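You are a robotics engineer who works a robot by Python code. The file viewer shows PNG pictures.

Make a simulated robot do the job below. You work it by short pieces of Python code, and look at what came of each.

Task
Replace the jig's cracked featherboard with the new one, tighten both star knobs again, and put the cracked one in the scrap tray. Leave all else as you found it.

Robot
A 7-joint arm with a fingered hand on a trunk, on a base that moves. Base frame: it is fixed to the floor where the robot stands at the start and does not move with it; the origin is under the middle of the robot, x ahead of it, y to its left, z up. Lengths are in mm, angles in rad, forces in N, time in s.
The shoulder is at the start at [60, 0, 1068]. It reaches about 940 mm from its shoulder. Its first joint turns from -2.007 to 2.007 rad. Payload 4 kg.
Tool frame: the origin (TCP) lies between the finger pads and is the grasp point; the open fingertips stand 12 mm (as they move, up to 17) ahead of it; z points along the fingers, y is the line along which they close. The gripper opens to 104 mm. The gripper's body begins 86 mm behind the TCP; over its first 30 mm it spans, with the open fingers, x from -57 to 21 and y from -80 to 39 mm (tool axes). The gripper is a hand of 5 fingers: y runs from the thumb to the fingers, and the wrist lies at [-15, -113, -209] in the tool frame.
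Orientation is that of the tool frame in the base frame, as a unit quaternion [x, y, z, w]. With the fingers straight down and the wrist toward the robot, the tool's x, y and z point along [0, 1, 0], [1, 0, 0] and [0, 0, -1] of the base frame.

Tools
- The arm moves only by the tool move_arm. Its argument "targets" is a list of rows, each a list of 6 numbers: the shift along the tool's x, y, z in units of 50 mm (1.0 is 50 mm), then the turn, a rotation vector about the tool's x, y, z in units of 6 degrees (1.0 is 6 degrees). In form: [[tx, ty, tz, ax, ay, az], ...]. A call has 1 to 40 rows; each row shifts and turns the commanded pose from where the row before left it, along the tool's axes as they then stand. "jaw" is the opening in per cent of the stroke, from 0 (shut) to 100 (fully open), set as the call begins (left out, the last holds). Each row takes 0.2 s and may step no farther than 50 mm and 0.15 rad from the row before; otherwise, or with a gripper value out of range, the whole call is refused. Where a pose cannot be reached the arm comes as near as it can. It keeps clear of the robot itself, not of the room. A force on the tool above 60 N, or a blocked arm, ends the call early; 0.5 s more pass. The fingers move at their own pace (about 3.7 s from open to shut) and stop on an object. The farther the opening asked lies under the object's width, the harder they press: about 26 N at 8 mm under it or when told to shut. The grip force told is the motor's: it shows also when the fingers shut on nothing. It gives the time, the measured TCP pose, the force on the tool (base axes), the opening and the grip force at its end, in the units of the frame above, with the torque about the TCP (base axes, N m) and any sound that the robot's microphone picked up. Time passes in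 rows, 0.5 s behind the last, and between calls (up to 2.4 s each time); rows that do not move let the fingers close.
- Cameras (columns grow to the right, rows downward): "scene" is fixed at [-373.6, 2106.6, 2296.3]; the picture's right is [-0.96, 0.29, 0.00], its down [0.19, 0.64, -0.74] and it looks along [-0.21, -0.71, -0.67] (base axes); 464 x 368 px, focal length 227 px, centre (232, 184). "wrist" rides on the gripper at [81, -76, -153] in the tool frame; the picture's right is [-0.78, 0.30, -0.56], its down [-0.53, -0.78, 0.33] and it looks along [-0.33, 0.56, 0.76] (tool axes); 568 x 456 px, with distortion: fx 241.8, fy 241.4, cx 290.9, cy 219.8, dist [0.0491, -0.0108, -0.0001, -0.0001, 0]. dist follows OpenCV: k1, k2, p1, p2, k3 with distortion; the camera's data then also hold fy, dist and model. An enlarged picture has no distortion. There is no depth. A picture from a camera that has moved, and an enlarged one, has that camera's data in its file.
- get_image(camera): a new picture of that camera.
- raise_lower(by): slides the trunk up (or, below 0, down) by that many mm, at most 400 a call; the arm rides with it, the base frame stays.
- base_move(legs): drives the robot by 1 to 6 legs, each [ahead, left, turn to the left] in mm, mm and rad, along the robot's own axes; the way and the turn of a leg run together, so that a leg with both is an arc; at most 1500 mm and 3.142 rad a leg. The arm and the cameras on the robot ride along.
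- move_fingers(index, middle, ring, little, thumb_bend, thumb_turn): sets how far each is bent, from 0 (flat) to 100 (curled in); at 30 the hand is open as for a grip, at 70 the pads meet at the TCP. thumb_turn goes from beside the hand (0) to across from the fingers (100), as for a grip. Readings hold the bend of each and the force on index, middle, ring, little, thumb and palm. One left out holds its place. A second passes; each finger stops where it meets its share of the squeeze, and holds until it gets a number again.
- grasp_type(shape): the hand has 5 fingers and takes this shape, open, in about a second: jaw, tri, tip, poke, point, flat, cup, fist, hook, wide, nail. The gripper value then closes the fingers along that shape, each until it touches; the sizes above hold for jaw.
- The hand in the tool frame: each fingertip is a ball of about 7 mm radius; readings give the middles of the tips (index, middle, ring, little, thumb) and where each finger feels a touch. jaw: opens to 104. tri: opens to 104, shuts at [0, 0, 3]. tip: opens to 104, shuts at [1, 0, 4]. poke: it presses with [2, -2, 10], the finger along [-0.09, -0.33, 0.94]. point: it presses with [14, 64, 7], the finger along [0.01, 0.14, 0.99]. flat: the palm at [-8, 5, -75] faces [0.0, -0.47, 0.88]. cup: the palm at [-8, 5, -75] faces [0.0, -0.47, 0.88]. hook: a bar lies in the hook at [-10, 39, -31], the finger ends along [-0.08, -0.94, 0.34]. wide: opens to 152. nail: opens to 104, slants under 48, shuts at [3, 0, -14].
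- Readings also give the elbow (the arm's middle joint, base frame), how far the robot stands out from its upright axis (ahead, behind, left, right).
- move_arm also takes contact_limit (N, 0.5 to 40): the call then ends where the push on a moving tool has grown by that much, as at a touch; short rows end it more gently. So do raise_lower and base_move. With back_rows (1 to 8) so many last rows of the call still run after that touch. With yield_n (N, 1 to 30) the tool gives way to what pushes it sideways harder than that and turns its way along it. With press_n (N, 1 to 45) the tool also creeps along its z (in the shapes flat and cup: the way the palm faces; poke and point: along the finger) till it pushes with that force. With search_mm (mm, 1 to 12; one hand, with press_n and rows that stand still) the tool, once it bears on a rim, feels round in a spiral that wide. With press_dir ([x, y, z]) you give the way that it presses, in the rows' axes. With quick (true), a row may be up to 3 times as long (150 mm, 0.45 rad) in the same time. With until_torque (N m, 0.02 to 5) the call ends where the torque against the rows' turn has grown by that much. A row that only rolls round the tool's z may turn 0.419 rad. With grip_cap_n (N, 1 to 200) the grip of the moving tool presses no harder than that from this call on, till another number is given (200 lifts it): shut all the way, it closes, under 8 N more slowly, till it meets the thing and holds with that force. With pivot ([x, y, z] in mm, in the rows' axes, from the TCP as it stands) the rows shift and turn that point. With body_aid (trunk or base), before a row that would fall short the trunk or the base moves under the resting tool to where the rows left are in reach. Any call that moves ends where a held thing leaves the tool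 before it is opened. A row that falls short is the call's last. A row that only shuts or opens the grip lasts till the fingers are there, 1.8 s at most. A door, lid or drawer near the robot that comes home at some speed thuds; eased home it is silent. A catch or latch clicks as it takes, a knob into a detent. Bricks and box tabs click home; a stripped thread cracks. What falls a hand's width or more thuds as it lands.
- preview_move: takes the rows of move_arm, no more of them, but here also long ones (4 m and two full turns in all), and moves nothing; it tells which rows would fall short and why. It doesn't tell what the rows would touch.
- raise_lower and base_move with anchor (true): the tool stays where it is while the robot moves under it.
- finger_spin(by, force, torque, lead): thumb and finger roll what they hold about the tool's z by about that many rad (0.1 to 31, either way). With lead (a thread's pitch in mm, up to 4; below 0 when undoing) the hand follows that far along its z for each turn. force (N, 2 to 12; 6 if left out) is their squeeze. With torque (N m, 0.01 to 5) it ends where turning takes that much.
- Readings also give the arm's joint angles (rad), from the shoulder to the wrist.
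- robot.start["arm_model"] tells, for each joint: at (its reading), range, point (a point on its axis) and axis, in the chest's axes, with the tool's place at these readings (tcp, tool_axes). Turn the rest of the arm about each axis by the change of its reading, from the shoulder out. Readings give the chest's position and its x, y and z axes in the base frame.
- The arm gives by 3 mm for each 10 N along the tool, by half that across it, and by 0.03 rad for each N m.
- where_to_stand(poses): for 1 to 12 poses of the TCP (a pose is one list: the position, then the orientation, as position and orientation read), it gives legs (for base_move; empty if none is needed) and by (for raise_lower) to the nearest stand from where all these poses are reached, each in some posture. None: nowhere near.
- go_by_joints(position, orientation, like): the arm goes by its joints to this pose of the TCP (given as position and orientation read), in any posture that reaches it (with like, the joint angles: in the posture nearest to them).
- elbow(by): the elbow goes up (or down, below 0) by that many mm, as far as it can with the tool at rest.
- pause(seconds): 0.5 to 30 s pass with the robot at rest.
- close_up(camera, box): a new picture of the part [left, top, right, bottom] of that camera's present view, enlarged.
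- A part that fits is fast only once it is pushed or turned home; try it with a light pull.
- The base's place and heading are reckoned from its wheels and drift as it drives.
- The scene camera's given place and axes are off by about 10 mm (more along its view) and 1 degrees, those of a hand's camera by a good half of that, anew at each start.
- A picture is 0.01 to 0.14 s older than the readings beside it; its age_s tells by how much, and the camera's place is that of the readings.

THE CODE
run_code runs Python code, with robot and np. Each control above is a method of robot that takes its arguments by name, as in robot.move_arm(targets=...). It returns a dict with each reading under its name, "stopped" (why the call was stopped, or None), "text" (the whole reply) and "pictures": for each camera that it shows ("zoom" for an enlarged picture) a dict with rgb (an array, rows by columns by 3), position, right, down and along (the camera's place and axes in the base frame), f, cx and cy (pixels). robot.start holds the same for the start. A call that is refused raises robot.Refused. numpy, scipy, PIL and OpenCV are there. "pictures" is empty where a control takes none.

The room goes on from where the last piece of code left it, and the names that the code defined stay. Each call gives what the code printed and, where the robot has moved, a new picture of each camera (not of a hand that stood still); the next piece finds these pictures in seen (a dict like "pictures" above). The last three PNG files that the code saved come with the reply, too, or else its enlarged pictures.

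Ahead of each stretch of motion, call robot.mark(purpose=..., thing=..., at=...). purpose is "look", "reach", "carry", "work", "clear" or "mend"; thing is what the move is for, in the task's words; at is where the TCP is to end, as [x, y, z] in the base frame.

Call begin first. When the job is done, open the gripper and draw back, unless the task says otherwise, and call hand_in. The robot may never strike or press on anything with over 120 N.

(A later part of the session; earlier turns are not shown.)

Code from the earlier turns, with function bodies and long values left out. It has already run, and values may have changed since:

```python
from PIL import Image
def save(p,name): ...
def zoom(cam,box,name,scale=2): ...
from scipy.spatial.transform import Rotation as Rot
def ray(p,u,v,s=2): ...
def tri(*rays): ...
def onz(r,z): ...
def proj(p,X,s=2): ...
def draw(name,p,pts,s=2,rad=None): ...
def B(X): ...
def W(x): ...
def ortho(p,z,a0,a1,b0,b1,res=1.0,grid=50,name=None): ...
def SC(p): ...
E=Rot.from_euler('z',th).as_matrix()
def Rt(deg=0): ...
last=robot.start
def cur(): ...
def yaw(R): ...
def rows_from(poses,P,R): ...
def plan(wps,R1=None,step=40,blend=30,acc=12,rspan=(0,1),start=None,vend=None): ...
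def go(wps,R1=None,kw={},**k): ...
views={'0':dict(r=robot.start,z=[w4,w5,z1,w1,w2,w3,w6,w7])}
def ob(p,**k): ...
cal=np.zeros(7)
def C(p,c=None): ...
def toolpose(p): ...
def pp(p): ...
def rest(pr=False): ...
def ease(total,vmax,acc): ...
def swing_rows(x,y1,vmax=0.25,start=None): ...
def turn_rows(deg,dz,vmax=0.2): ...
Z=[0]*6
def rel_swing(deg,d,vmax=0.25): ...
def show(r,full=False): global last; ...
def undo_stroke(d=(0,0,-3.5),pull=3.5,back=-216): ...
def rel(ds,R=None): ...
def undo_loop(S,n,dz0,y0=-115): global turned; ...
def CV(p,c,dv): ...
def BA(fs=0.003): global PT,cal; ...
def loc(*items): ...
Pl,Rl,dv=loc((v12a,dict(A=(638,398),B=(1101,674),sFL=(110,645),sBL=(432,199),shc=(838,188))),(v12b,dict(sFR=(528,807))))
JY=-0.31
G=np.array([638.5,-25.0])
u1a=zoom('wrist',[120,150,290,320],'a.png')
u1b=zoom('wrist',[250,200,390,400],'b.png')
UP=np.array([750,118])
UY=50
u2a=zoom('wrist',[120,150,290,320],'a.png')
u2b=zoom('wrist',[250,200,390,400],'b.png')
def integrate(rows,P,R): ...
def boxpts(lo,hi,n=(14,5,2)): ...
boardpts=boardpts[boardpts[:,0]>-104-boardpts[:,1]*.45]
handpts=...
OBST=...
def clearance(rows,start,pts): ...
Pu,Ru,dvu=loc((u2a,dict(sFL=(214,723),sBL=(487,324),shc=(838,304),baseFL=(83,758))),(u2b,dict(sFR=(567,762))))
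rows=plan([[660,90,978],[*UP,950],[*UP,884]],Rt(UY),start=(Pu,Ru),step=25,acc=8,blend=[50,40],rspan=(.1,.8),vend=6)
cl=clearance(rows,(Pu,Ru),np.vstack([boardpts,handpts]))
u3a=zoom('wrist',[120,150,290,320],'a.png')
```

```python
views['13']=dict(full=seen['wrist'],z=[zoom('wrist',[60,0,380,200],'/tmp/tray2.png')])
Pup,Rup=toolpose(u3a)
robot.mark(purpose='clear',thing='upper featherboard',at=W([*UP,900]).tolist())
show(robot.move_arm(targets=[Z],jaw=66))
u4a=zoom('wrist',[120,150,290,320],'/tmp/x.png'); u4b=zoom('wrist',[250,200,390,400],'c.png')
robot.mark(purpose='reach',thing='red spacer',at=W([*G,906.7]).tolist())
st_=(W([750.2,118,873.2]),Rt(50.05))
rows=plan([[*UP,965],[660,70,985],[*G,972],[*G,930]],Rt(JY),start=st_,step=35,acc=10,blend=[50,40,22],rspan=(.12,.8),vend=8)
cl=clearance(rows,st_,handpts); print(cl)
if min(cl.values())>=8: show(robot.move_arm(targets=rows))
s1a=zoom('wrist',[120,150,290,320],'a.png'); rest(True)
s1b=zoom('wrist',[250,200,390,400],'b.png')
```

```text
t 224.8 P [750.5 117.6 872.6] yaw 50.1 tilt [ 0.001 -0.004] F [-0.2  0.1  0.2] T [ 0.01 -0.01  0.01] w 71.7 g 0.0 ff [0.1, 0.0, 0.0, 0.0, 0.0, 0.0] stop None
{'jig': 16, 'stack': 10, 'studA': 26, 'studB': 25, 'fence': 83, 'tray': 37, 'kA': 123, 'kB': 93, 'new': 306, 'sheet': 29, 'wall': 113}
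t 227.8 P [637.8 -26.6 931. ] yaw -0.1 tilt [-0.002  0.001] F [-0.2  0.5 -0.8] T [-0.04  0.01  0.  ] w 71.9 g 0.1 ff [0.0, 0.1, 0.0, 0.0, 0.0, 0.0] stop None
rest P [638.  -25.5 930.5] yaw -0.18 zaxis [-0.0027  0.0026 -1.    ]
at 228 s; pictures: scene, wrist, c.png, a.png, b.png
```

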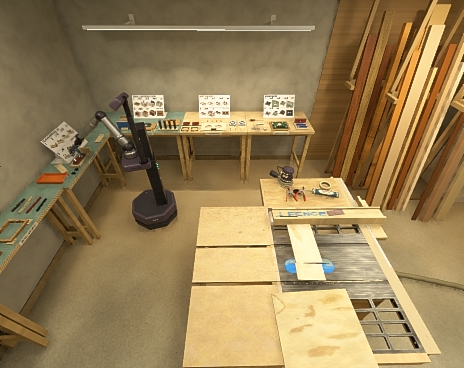

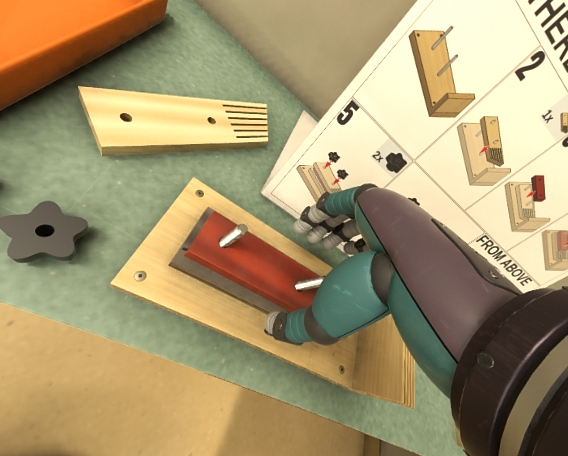

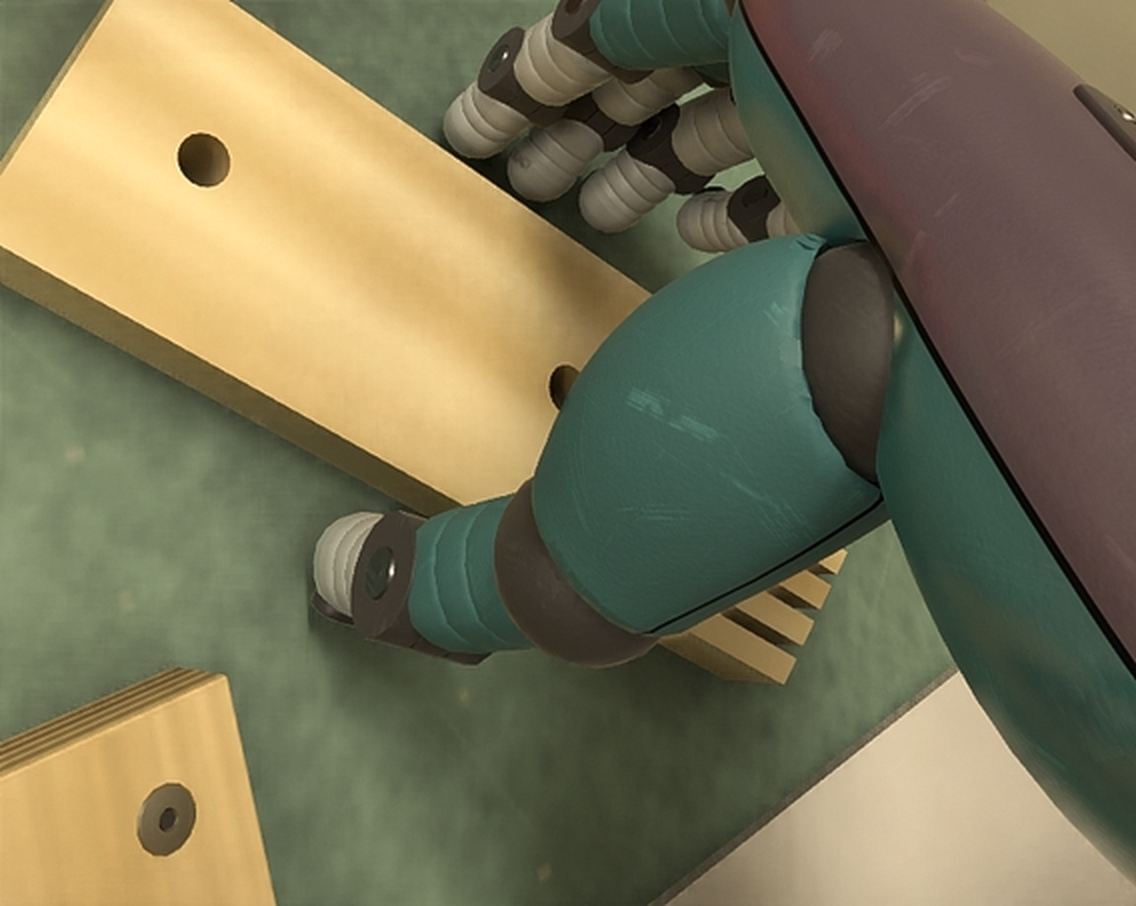

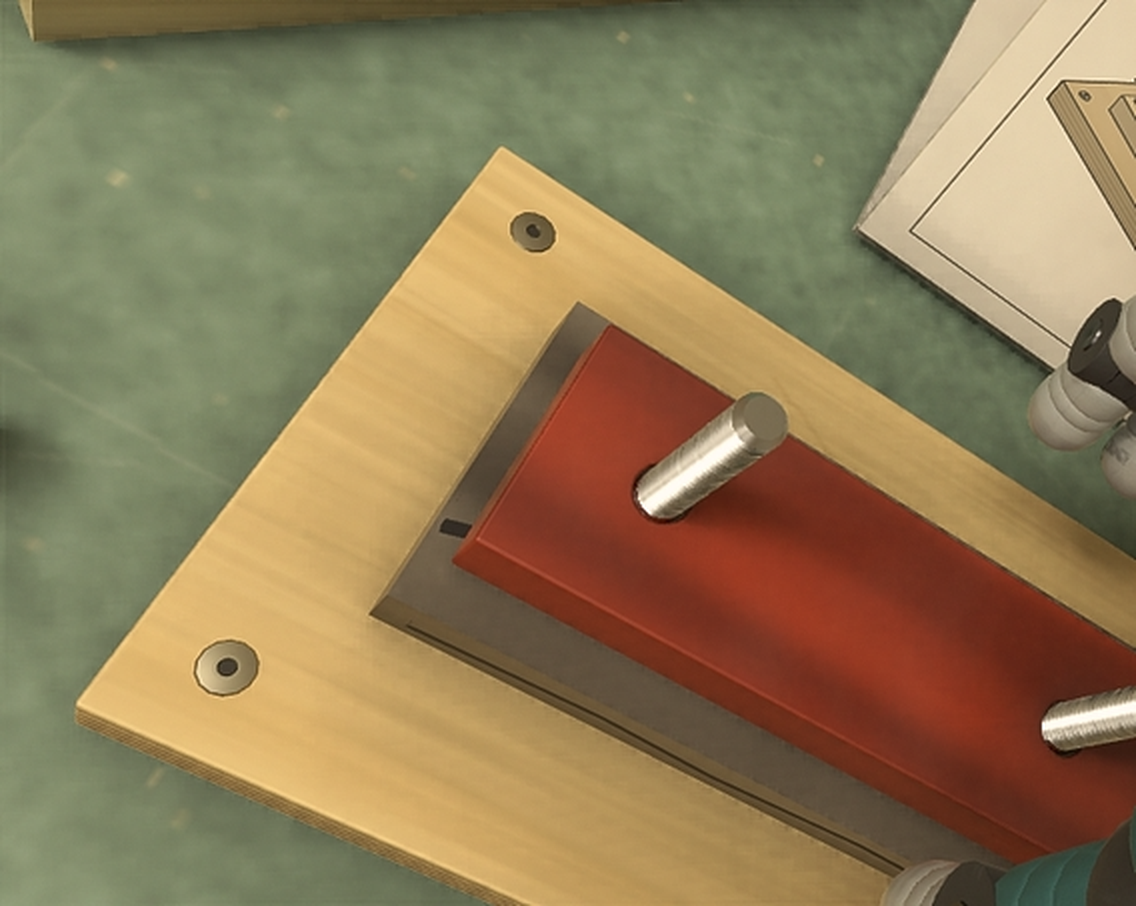

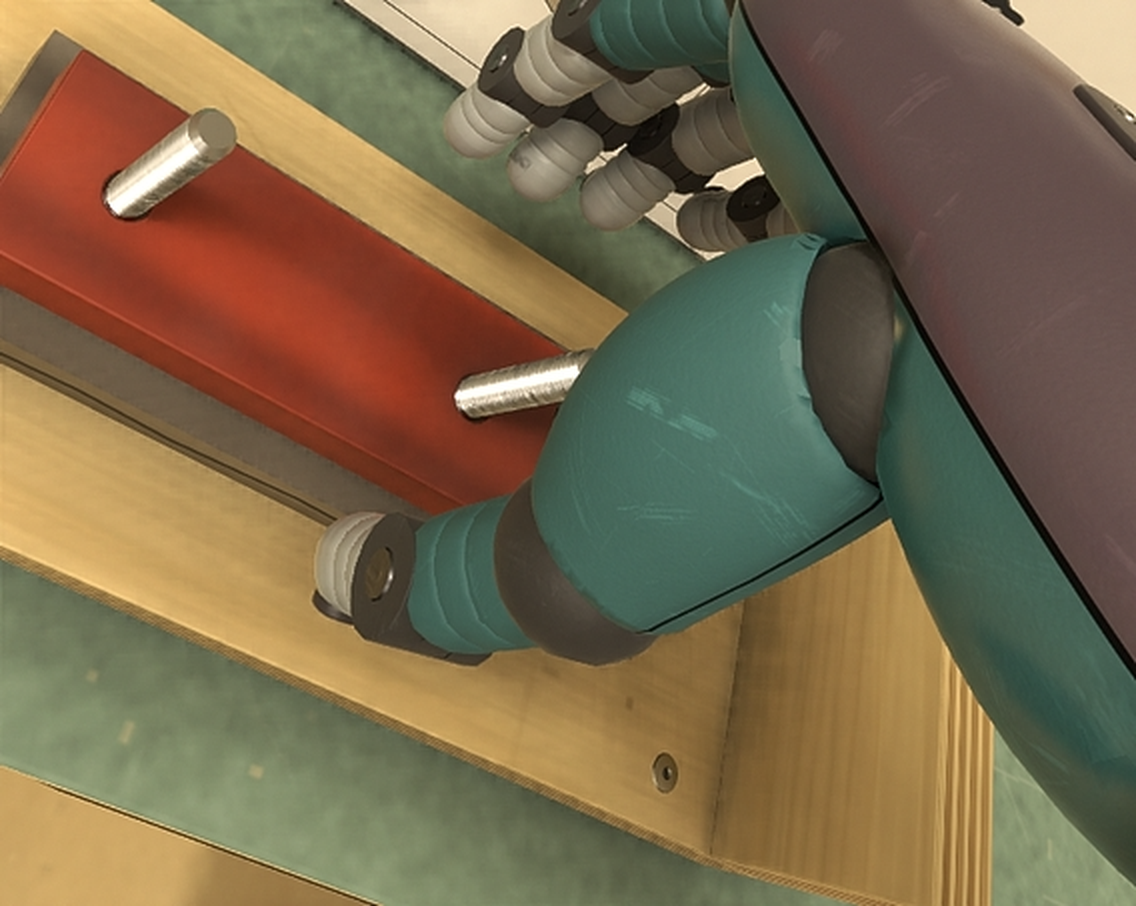

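```python
s1c=zoom('wrist',[70,70,280,170],'/tmp/x.png')
Pl,Rl,dv=loc((s1a,dict(sFL=(226,667),sBL=(533,232),shc=(911,232),baseFL=(76,705),A=(764,418))),(s1b,dict(sFR=(665,773))))
q=CV(s1a,cal,dv); dvs1=dv
c1=B(onz(ray(q,474,540),908.3)); c2=B(onz(ray(q,612,324),908.3)); print(c1,c2,B(onz(ray(q,453,561),893.4)))
wS=c2[0]-c1[0]; print(wS)
go([[*G,906.8]],None,start=(Pl,Rl),step=10,acc=5,kw=dict(jaw=52))
show(robot.move_arm(targets=[Z],jaw=(wS-10.5)/1.04,grip_cap_n=20)); print(last['fingertips'])
s2a=zoom('wrist',[120,150,290,320],'/tmp/x.png'); s2b=zoom('wrist',[250,200,390,400],'c.png')
SP=np.array([650,-290])
robot.mark(purpose='carry',thing='red spacer',at=W([*SP,874]).tolist())
if min(last['finger forces'][0],last['finger forces'][4])>3:
    r=show(robot.move_arm(targets=rel([(0,0,3)]+[(0,0,5)]*12),contact_limit=10))
s3a=zoom('wrist',[120,150,290,320],'a.png'); rest(True)
s3b=zoom('wrist',[250,200,390,400],'b.png')
```

```text
loc P [638.45 -25.57 931.52] yaw -0.16 tilt [-0.0023  0.002 ] res [ 0.5 -0.3  1.3 -0.3 -0.1  0.1  0.1  0.4 -0.1  0.1 -0.2 -0.9  0.2 -0.2 -0.1 -0.1  0.2  0.5]
[619.   50.2 908.3] [658.7  49.7 908.3] [619.7  50.1 893.4]
39.700000000000045
t 229.3 P [639.2 -24.9 908.2] yaw 0.1 tilt [-0.002  0.001] F [-0.7  0.1  0.9] T [ 0.03 -0.    0.  ] w 53.2 g 0.1 ff [0.0, 0.1, 0.0, 0.0, 0.0, 0.0] stop None
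t 230.4 P [638.9 -24.9 907.9] yaw 0.1 tilt [0.001 0.002] F [-0.6  0.1 -0.4] T [0.04 0.01 0.08] w 34.5 g 19.5 ff [9.1, 5.2, 2.7, 0.0, 18.1, 0.0] stop None
      touch [[6.4, 20.6, 3.8], [-11.0, 20.7, 3.4], [-26.6, 19.9, 0.5], None, [0.6, -19.5, 3.2]]
[[6.2, 25.6, 4.6], [-12.5, 24.9, 3.0], [-27.8, 25.5, 0.6], [-41.6, 22.7, -11.7], [-0.4, -23.9, 3.1]]
t 233.5 P [639.6 -24.9 969.2] yaw -0.1 tilt [-0.002  0.001] F [ 0.3 -0.8 -0.3] T [-0.01 -0.01  0.03] w 34.6 g 16.7 ff [8.4, 4.5, 2.4, 0.0, 15.2, 0.0] stop None
      touch [[6.5, 20.9, 3.6], [-10.9, 20.3, 4.7], [-27.1, 18.9, 0.0], None, [2.0, -20.0, 3.5]]
rest P [638.5 -23.5 968.2] yaw -0.24 zaxis [ 0.0003  0.0011 -1.    ]
at 233 s; pictures: scene, wrist, c.png, a.png, b.png
```

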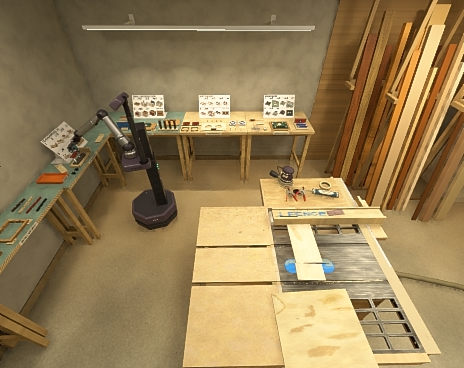

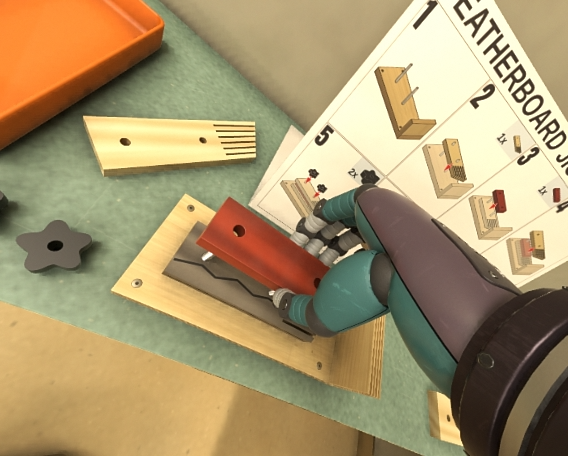

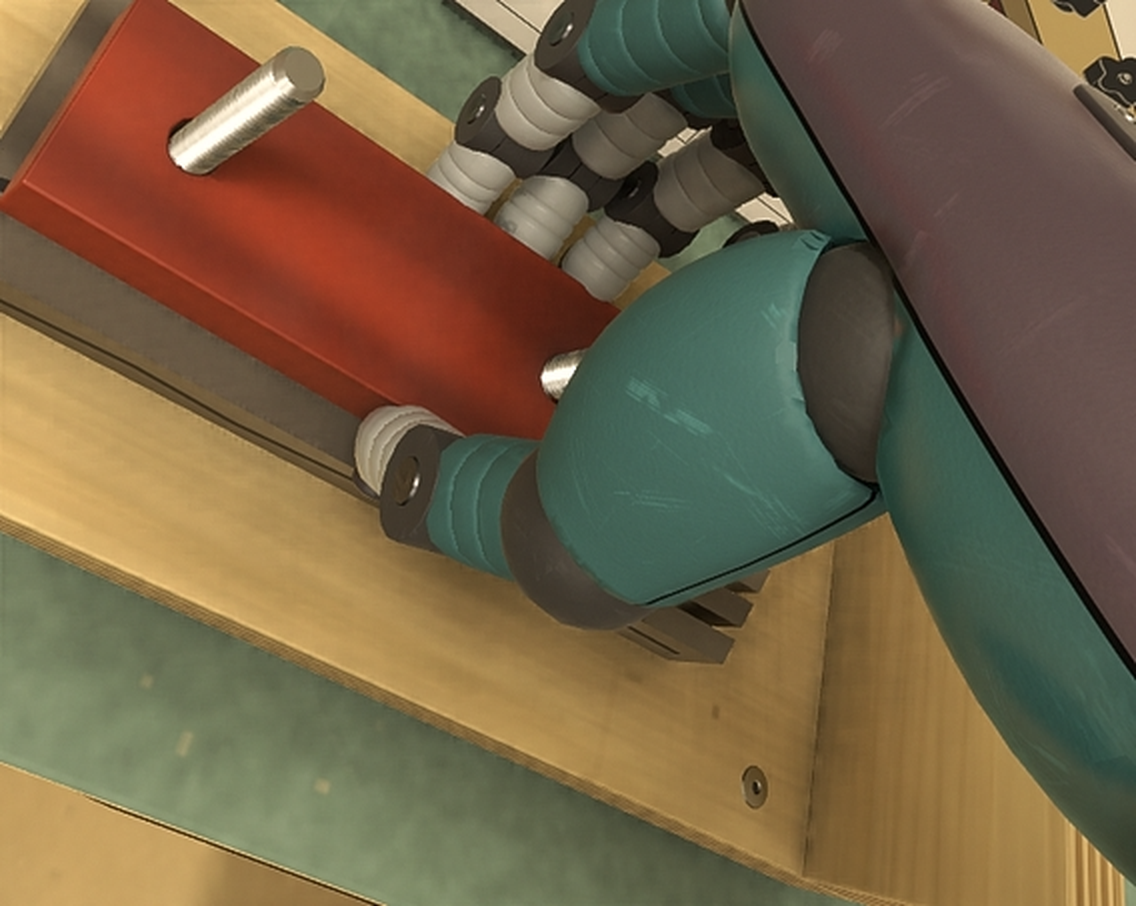

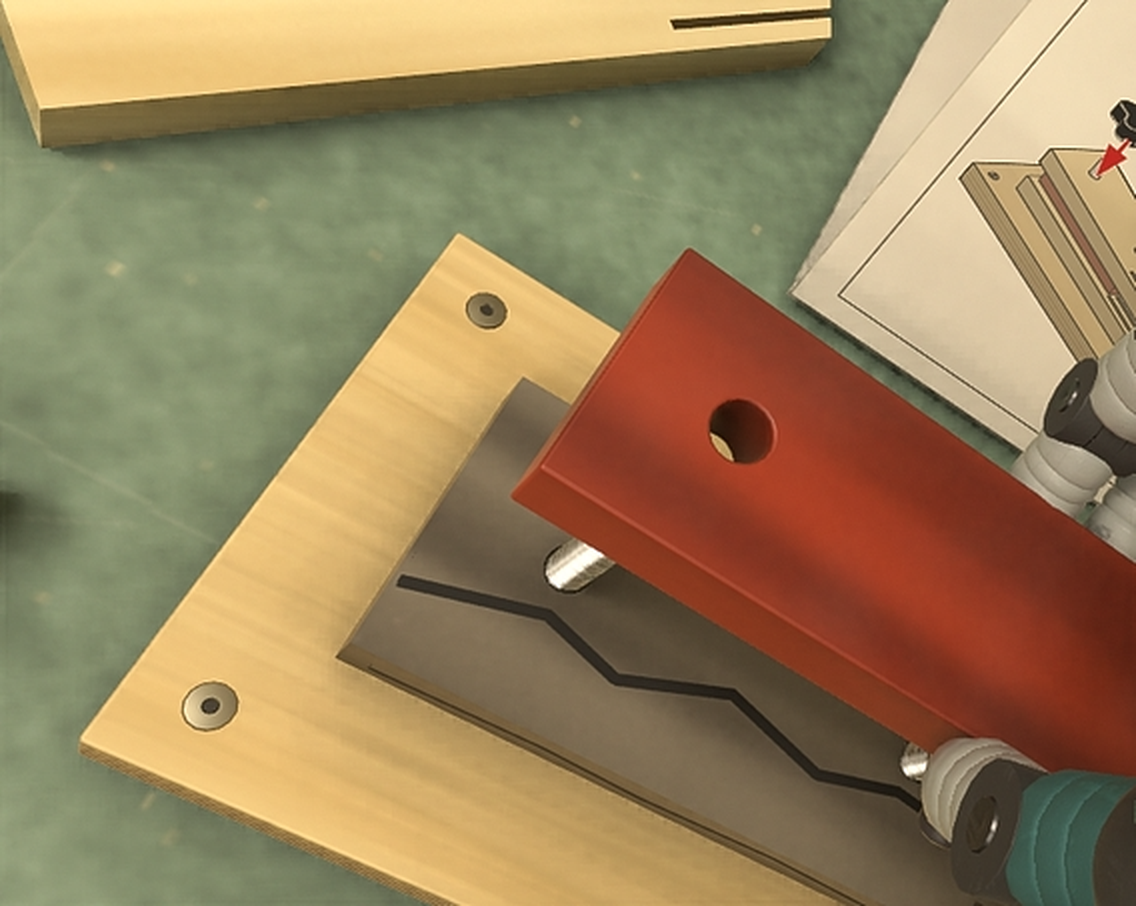

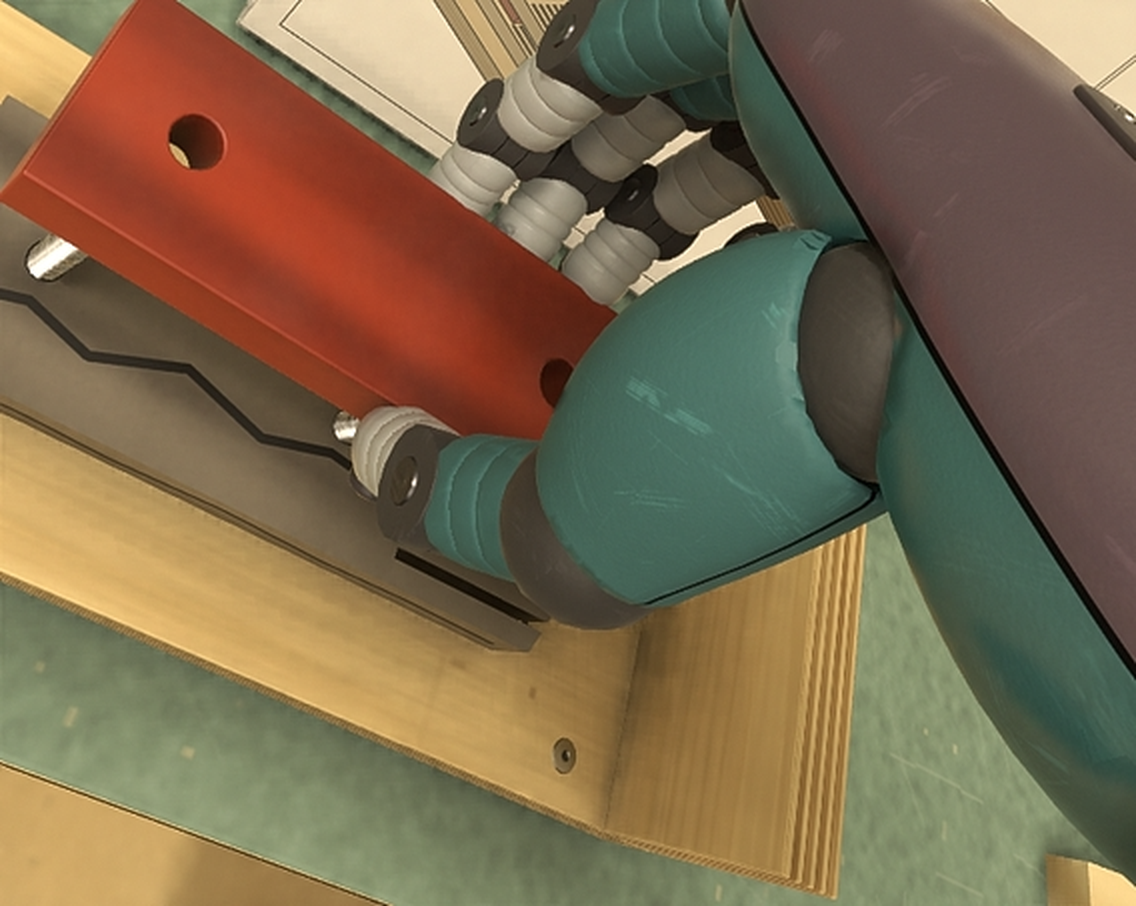

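```python
OBST['fence']=([583,-182,860],[694,-158,941]); OBST['stack']=([611,-141,878],[667,56,894])
spts=boxpts([-46,-20,-1],[76,20,15],(20,5,2))
Ps,Rs,dvs=loc((s3a,dict(sFL=(210,706),sBL=(486,310),shc=(838,295),baseFL=(79,742))),(s3b,dict(sFR=(564,755))))
SP=np.array([638.5,-290])
rows=plan([[638.5,-100,980],[*SP,985],[*SP,885]],None,start=(Ps,Rs),step=35,acc=10,blend=[40,45],vend=7)
cl=clearance(rows,(Ps,Rs),np.vstack([spts,handpts])); print(cl,len(rows))
if min(cl.values())>=6 and cl['fence']>15:
    show(robot.move_arm(targets=rows))
    if not last['stopped']: show(robot.move_arm(targets=rel([(0,0,-3)]*2+[(0,0,-1.3)]*7),contact_limit=3))
s4a=zoom('wrist',[120,150,290,320],'a.png'); rest(True)
s4b=zoom('wrist',[250,200,390,400],'b.png')
```

```text
loc P [638.24 -24.53 967.88] yaw -0.26 tilt [-0.0001 -0.0001] res [-0.7 -1.2 -0.4 -0.5  0.3 -0.2 -0.4  0.6 -0.3  0.5  0.2  0.1  0.5 -0.8  0.2  0.1]
{'jig': 34, 'stack': 60, 'studA': 8, 'studB': 8, 'fence': 24, 'tray': 174, 'kA': 142, 'kB': 95, 'new': 38, 'sheet': 33, 'wall': 243} 14
t 236.8 P [ 640.5 -290.4  885.7] yaw 0.1 tilt [-0.003  0.002] F [ 0.2 -0.9  0. ] T [-0.    0.01  0.01] w 34.6 g 17.0 ff [7.6, 4.2, 3.6, 0.0, 15.2, 0.0] stop None
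      touch [[5.5, 20.2, 3.6], [-11.6, 19.6, 4.2], [-27.2, 19.1, 0.0], None, [-0.3, -19.9, 3.0]]
t 239.3 P [ 640.6 -291.6  873. ] yaw 0.1 tilt [-0.     0.003] F [-0.1  0.1  2. ] T [ 0.01 -0.03  0.03] w 33.6 g 15.6 ff [6.6, 3.9, 2.6, 0.1, 13.7, 0.1] stop stopped in row 9: the force on the tool changed by as much as was asked; the commanded pose now lies on the row's line, as far along as the tool got
      touch [[6.8, 19.8, 4.6], [-11.0, 20.6, 3.7], [-27.9, 19.8, -1.0], None, [-0.9, -20.2, 3.3]]
      stopped in row 9 the force on the tool changed by as much as was asked; the commanded pose now lies on the row's line, as far along as the tool got
rest P [ 640.2 -290.4  873.1] yaw -0.18 zaxis [-0.0005  0.0024 -1.    ]
at 239 s; pictures: scene, wrist, a.png, b.png
```

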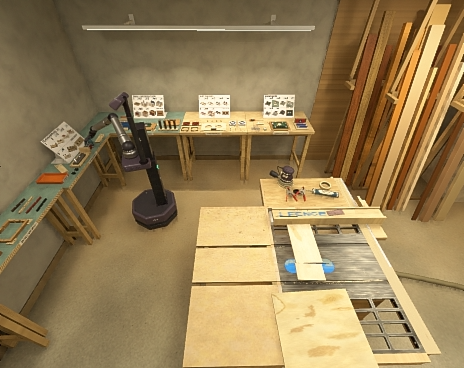

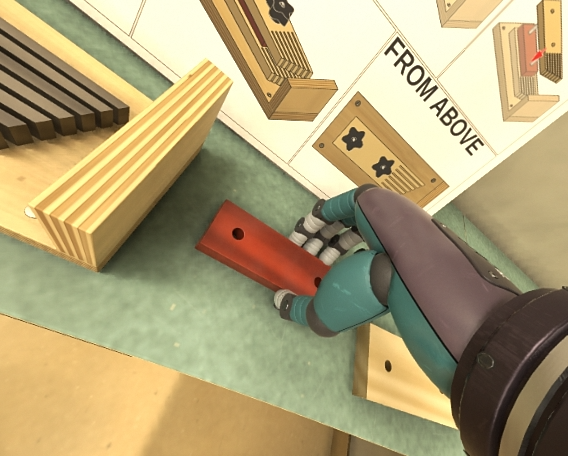

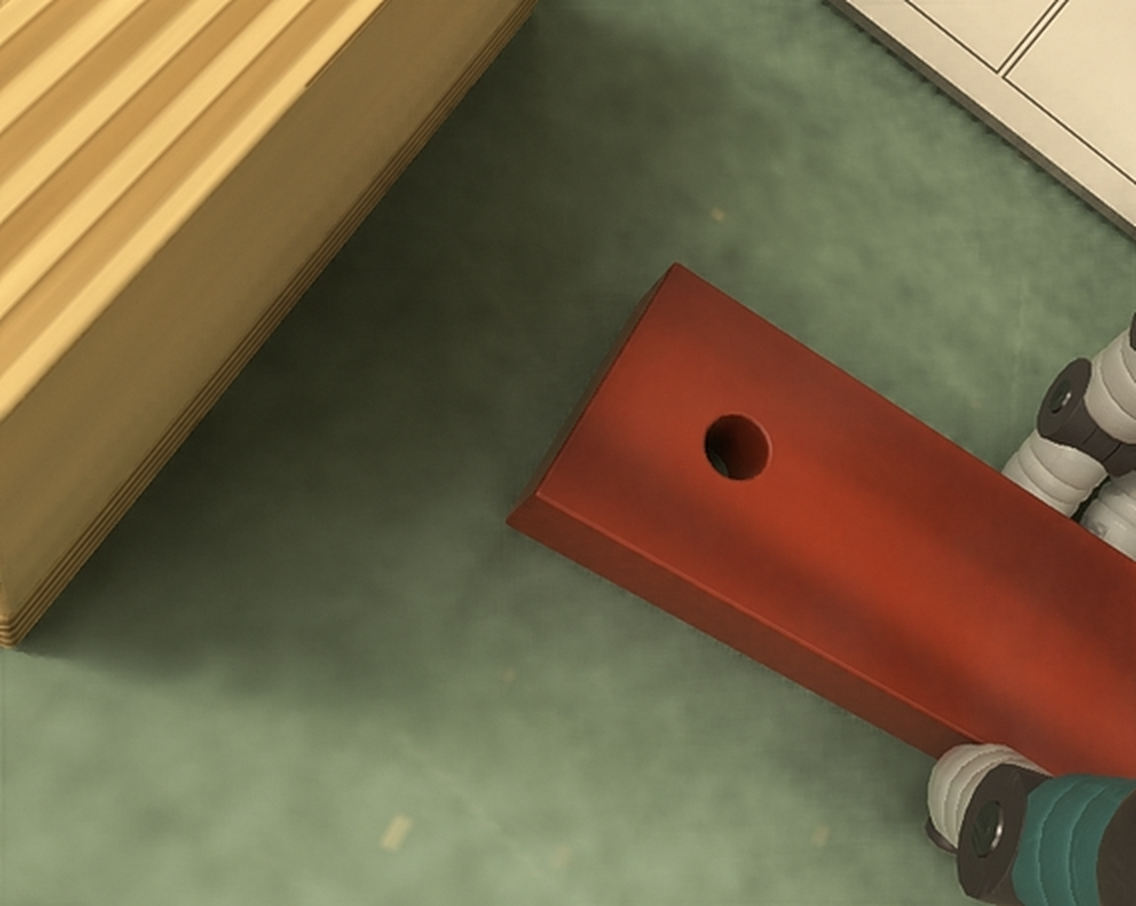

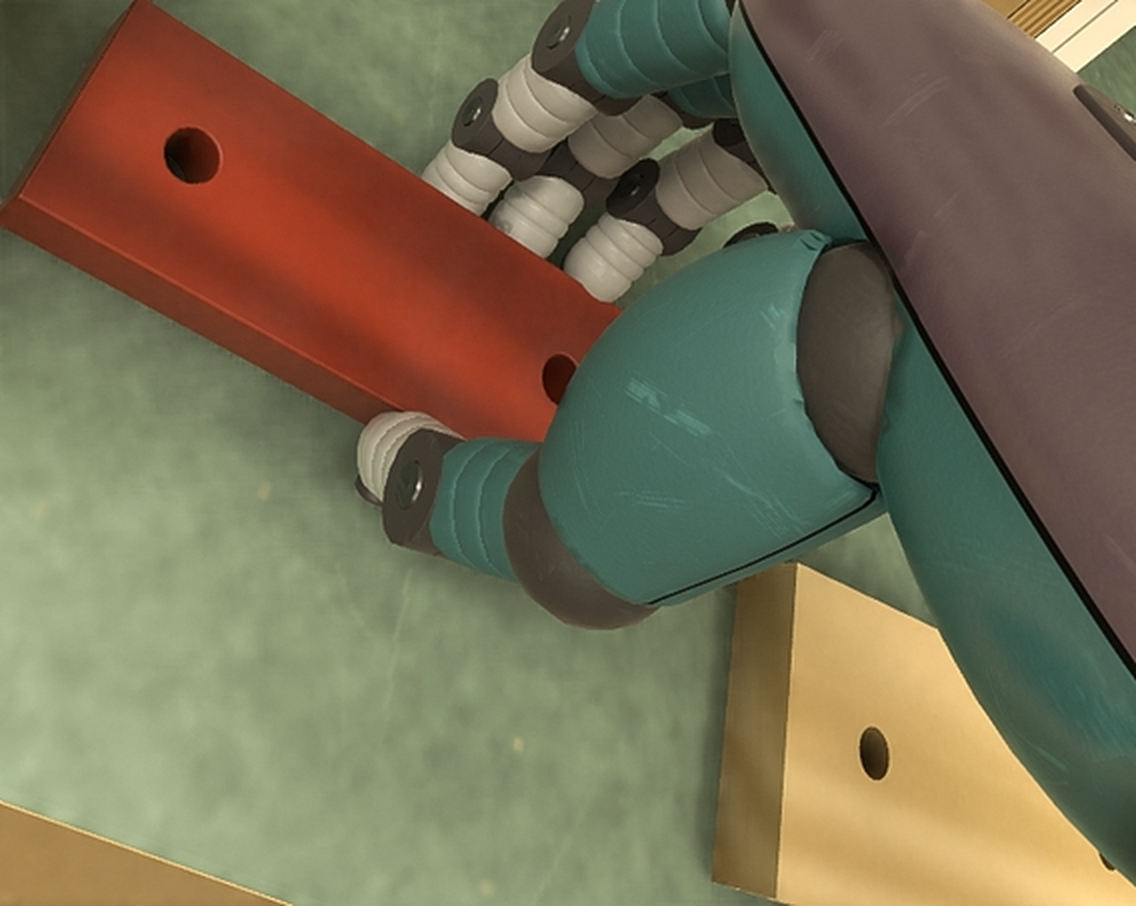

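```python
views['14']=dict(full=seen['wrist'],z=[zoom('wrist',[340,310,465,435],'/tmp/n.png'),zoom('wrist',[305,85,455,215],'/tmp/above.png')])
Psp,Rsp=toolpose(s4a)
robot.mark(purpose='clear',thing='red spacer',at=W([*SP,900]).tolist())
show(robot.move_arm(targets=[Z],jaw=52))
s5a=zoom('wrist',[120,150,290,320],'/tmp/x.png'); s5b=zoom('wrist',[250,200,390,400],'c.png')
robot.mark(purpose='reach',thing='cracked featherboard',at=W([*G,892]).tolist())
st_=(W([640.4,-291,873]),Rt(0))
rows=plan([[640.4,-291,990],[*G,990],[*G,920]],None,start=st_,step=38,acc=10,blend=[45,50],vend=8)
cl=clearance(rows,st_,handpts); print(cl)
if min(cl.values())>=8: show(robot.move_arm(targets=rows,jaw=66))
c1a=zoom('wrist',[120,150,290,320],'a.png'); rest(True)
c1b=zoom('wrist',[250,200,390,400],'b.png')
```

```text
t 240.5 P [ 640.8 -291.5  872.5] yaw 0.1 tilt [-0.003  0.002] F [-0.1  0.   0.6] T [ 0.    0.02 -0.02] w 54.0 g 0.0 ff [0.0, 0.0, 0.1, 0.0, 0.0, 0.1] stop None
{'jig': 30, 'stack': 15, 'studA': 43, 'studB': 26, 'fence': 38, 'tray': 213, 'kA': 185, 'kB': 124, 'new': 37, 'sheet': 28, 'wall': 242}
t 244.2 P [638.2 -24.3 921. ] yaw 0.1 tilt [-0.002  0.001] F [ 0.5 -0.4 -0.1] T [-0.   -0.02  0.  ] w 69.2 g 0.1 ff [0.0, 0.0, 0.1, 0.1, 0.0, 0.0] stop None
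rest P [636.3 -23.1 920.7] yaw -0.22 zaxis [-0.0001  0.0002 -1.    ]
at 244 s; pictures: scene, wrist, c.png, a.png, b.png
```

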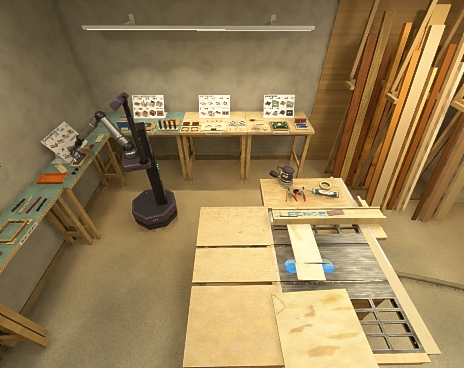

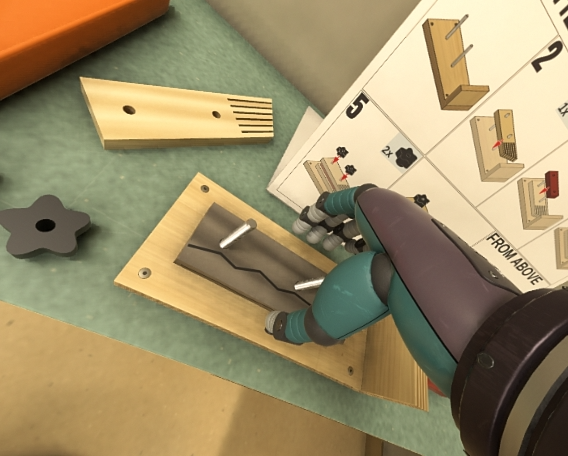

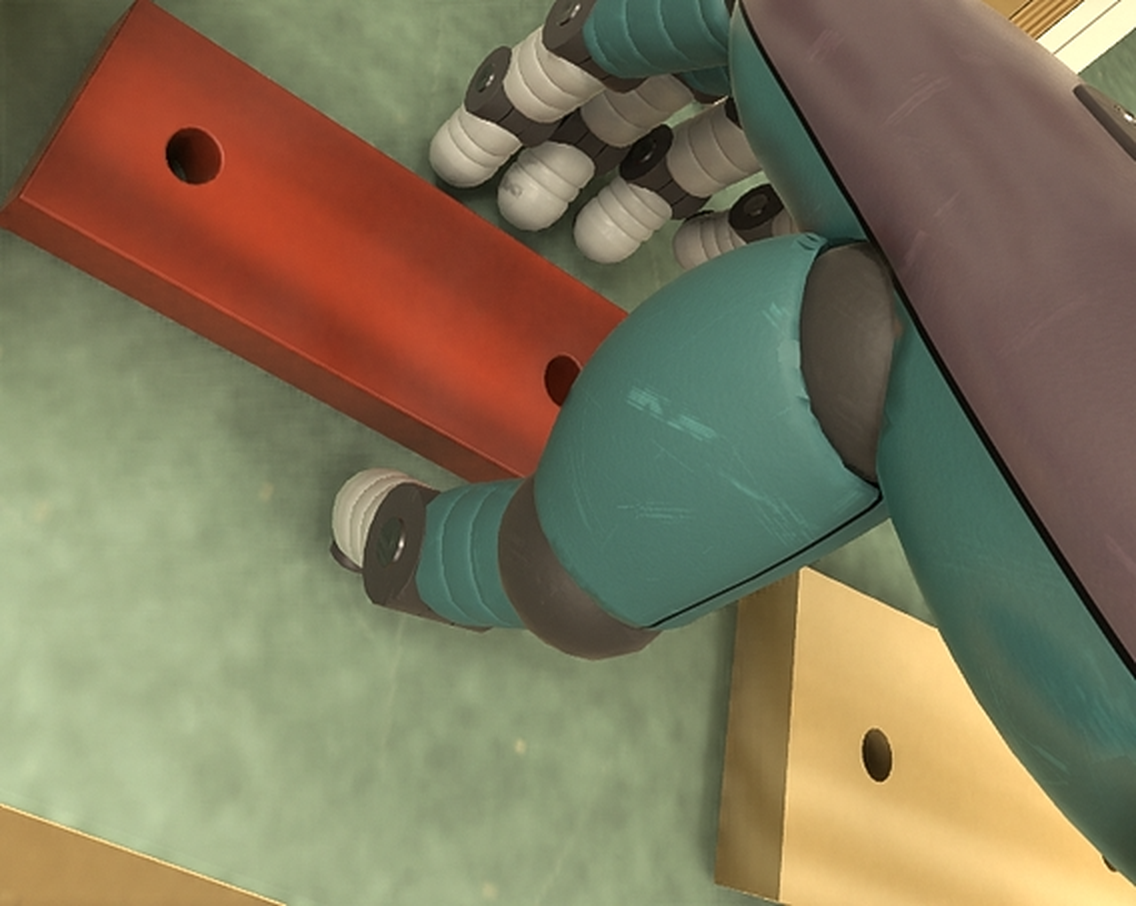

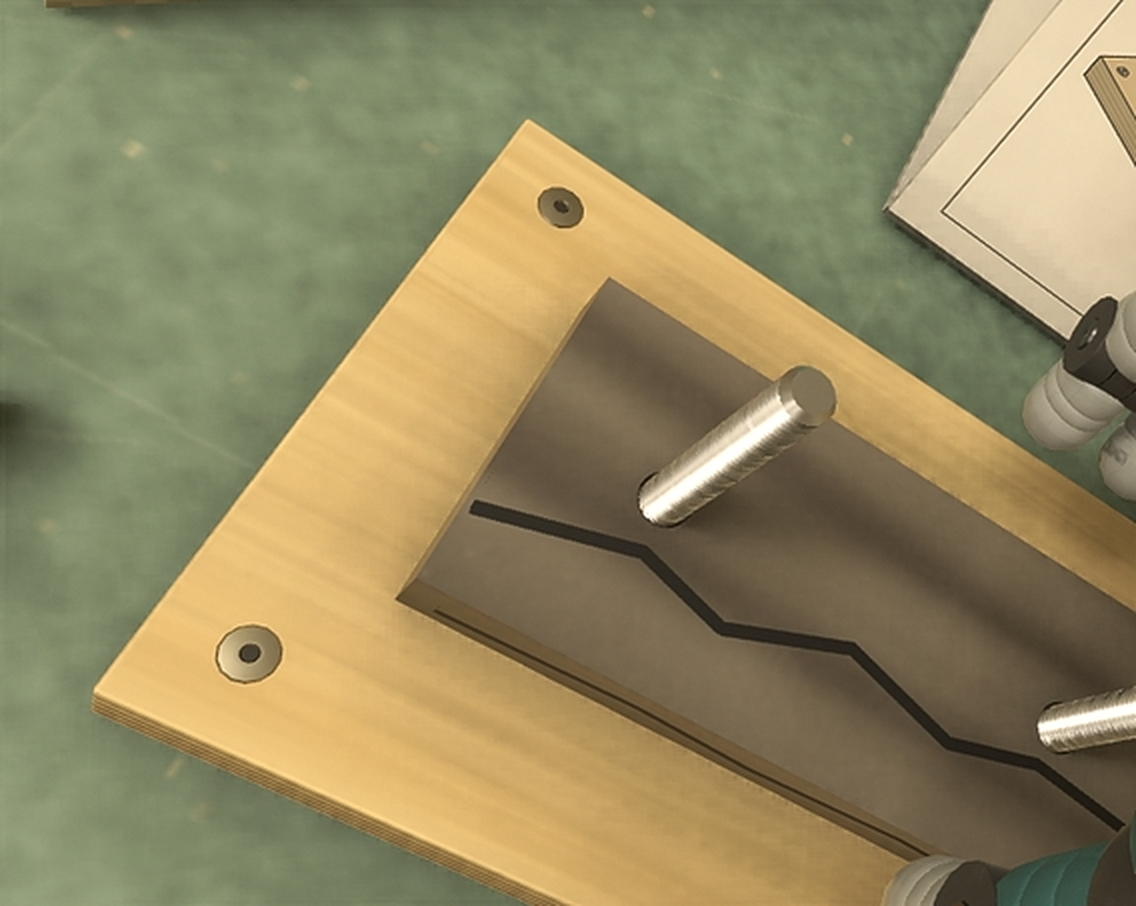

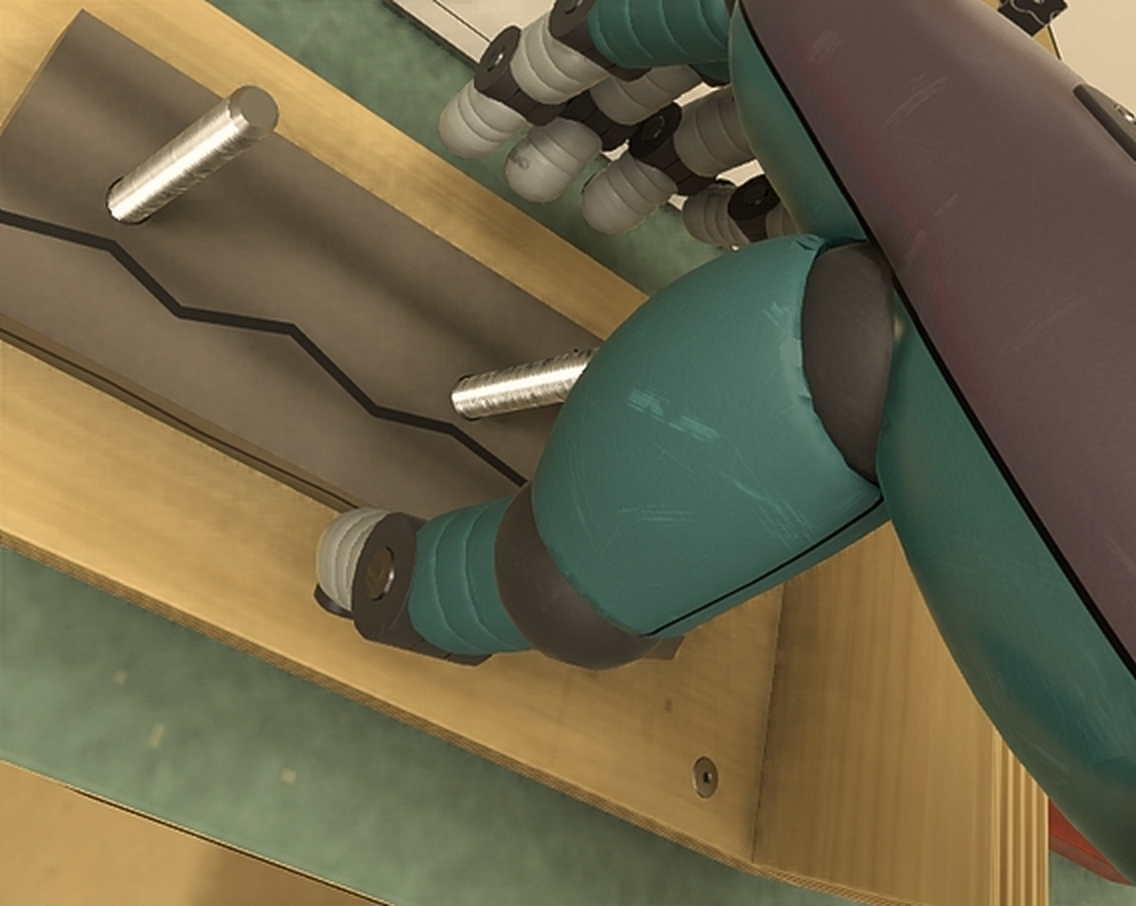

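```python
Pl,Rl,dv=loc((c1a,dict(sFL=(249,654),sBL=(561,207),shc=(941,212),baseFL=(94,691),A=(812,391))),(c1b,dict(sFR=(706,777))))
ims=[]
for p,z in ((views['7']['z'][0],895),(views['13']['z'][0],895),(views['7']['z'][0],863),(views['13']['z'][0],863)):
    ortho(C(p),z,610,910,190,370,0.6,20,'/tmp/o.png'); ims.append(np.array(Image.open('/tmp/o.png')))
Image.fromarray(np.hstack(ims)).save('a.png')
for x,y in [([735,275,877],90),([725,275,877],90),([730,275,877],84),([735,275,877],80)]:
    r=robot.preview_move(targets=rows_from([(W([638,-25,970]),Rt(0)),(W(np.array(x)+[0,0,80]),Rt(y)),(W(x),Rt(y))],Pl,Rl)); print(x,y,r['text'][:150])
```

```text
loc P [637.36 -24.08 920.92] yaw -0.19 tilt [-0.      0.0014] res [ 0.9 -1.6  0.3  0.6 -0.2  0.3  0.1 -0.4 -0.7  0.4  0.3 -0.4  0.2  0.4  0.7 -0.1 -0.5 -0. ]
[735, 275, 877] 90 would fall short: row 2, 3 (row 2: joint 4 at its end (1 is at the shoulder); short by 14.0 mm and 0.07 rad; no clear posture reaches the last pose fr
[725, 275, 877] 90 would fall short: row 2 (row 2: joint 4 at its end (1 is at the shoulder); short by 4.0 mm and 0.017 rad; another posture of the arm reaches the last 
[730, 275, 877] 84 every row is in reach
fingertips at the last pose, as now bent (base frame): [[787.0, 106.0, 871.0], [803.0, 100.0, 871.0], [819.0, 95.0, 875.0], [834
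[735, 275, 877] 80 every row is in reach
fingertips at the last pose, as now bent (base frame): [[795.0, 104.0, 871.0], [810.0, 97.0, 871.0], [826.0, 90.0, 875.0], [841.
at 244 s; pictures: scene, wrist, o.png, a.png
```

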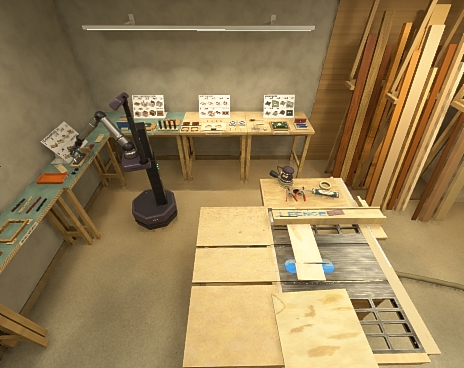

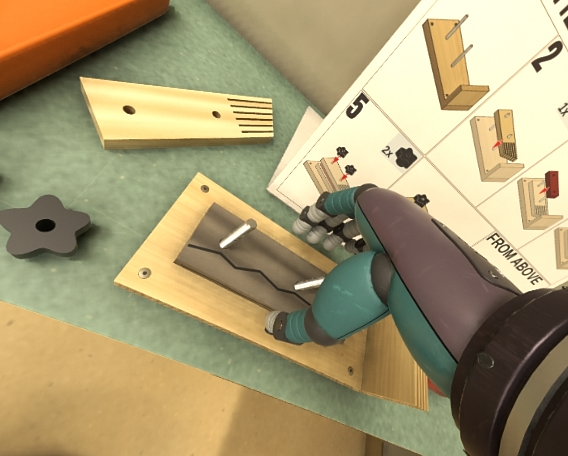

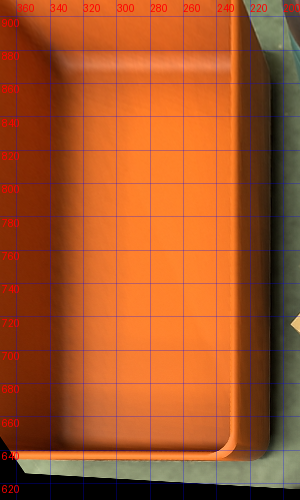

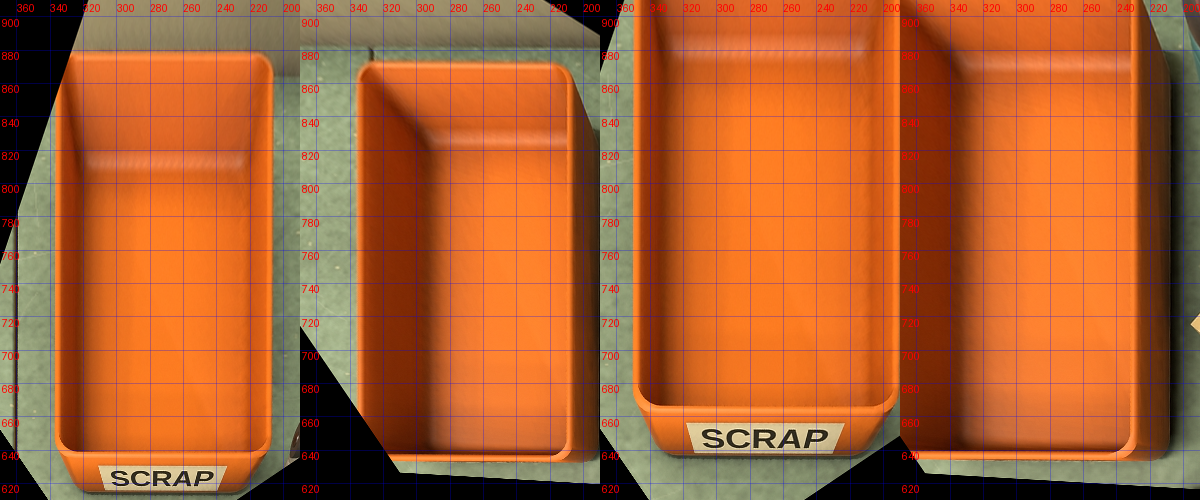

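```python
GC=np.array([638.5,-21])
robot.mark(purpose='reach',thing='cracked featherboard',at=W([*GC,892]).tolist())
go([[*GC,892]],None,start=(Pl,Rl),step=10,acc=5,vend=3)
if abs(last['ft_force'][2])<3:
    show(robot.move_arm(targets=[Z],jaw=43,grip_cap_n=20)); print(last['fingertips'])
    c2a=zoom('wrist',[120,150,290,320],'/tmp/x.png'); c2b=zoom('wrist',[250,200,390,400],'c.png')
    TR=np.array([731,273])
    robot.mark(purpose='carry',thing='cracked featherboard',at=W([*TR,877]).tolist())
    if min(last['finger forces'][0],last['finger forces'][4])>3:
        r=show(robot.move_arm(targets=rel([(0,0,3)]+[(0,0,5)]*15),contact_limit=10))
c3a=zoom('wrist',[120,150,290,320],'a.png'); rest(True)
c3b=zoom('wrist',[250,200,390,400],'b.png')
```

```text
t 245.9 P [640.7 -19.4 889.7] yaw 0.1 tilt [-0.002  0.001] F [ 0.1  0.5 -0.7] T [-0.01 -0.04  0.01] w 69.2 g 0.0 ff [0.1, 0.0, 0.1, 0.1, 0.0, 0.1] stop None
t 247.1 P [640.5 -19.3 889.4] yaw 0.1 tilt [-0.002  0.001] F [-0.5 -0.3  0.2] T [0.03 0.04 0.04] w 47.9 g 14.6 ff [8.6, 5.5, 2.8, 0.0, 17.8, 0.0] stop None
      touch [[6.4, 27.7, 3.7], [-11.6, 27.9, 3.5], [-26.6, 27.6, 0.7], None, [-0.7, -28.0, 2.5]]
[[5.7, 31.8, 4.5], [-10.9, 33.5, 3.8], [-27.4, 32.0, -0.1], [-43.3, 29.8, -12.2], [0.3, -32.8, 2.8]]
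t 250.8 P [640.  -20.4 969.6] yaw 0.1 tilt [-0.002  0.001] F [ 0.4 -0.4 -0.7] T [-0.    0.01  0.01] w 48.6 g 13.0 ff [6.5, 3.7, 1.7, 0.0, 12.0, 0.0] stop None
      touch [[6.4, 27.8, 3.9], [-10.2, 27.9, 3.6], [-27.8, 27.5, 0.7], None, [0.1, -27.7, 3.1]]
rest P [639.4 -20.3 969.5] yaw -0.15 zaxis [-0.0001  0.0017 -1.    ]
at 251 s; pictures: scene, wrist, c.png, a.png, b.png
```

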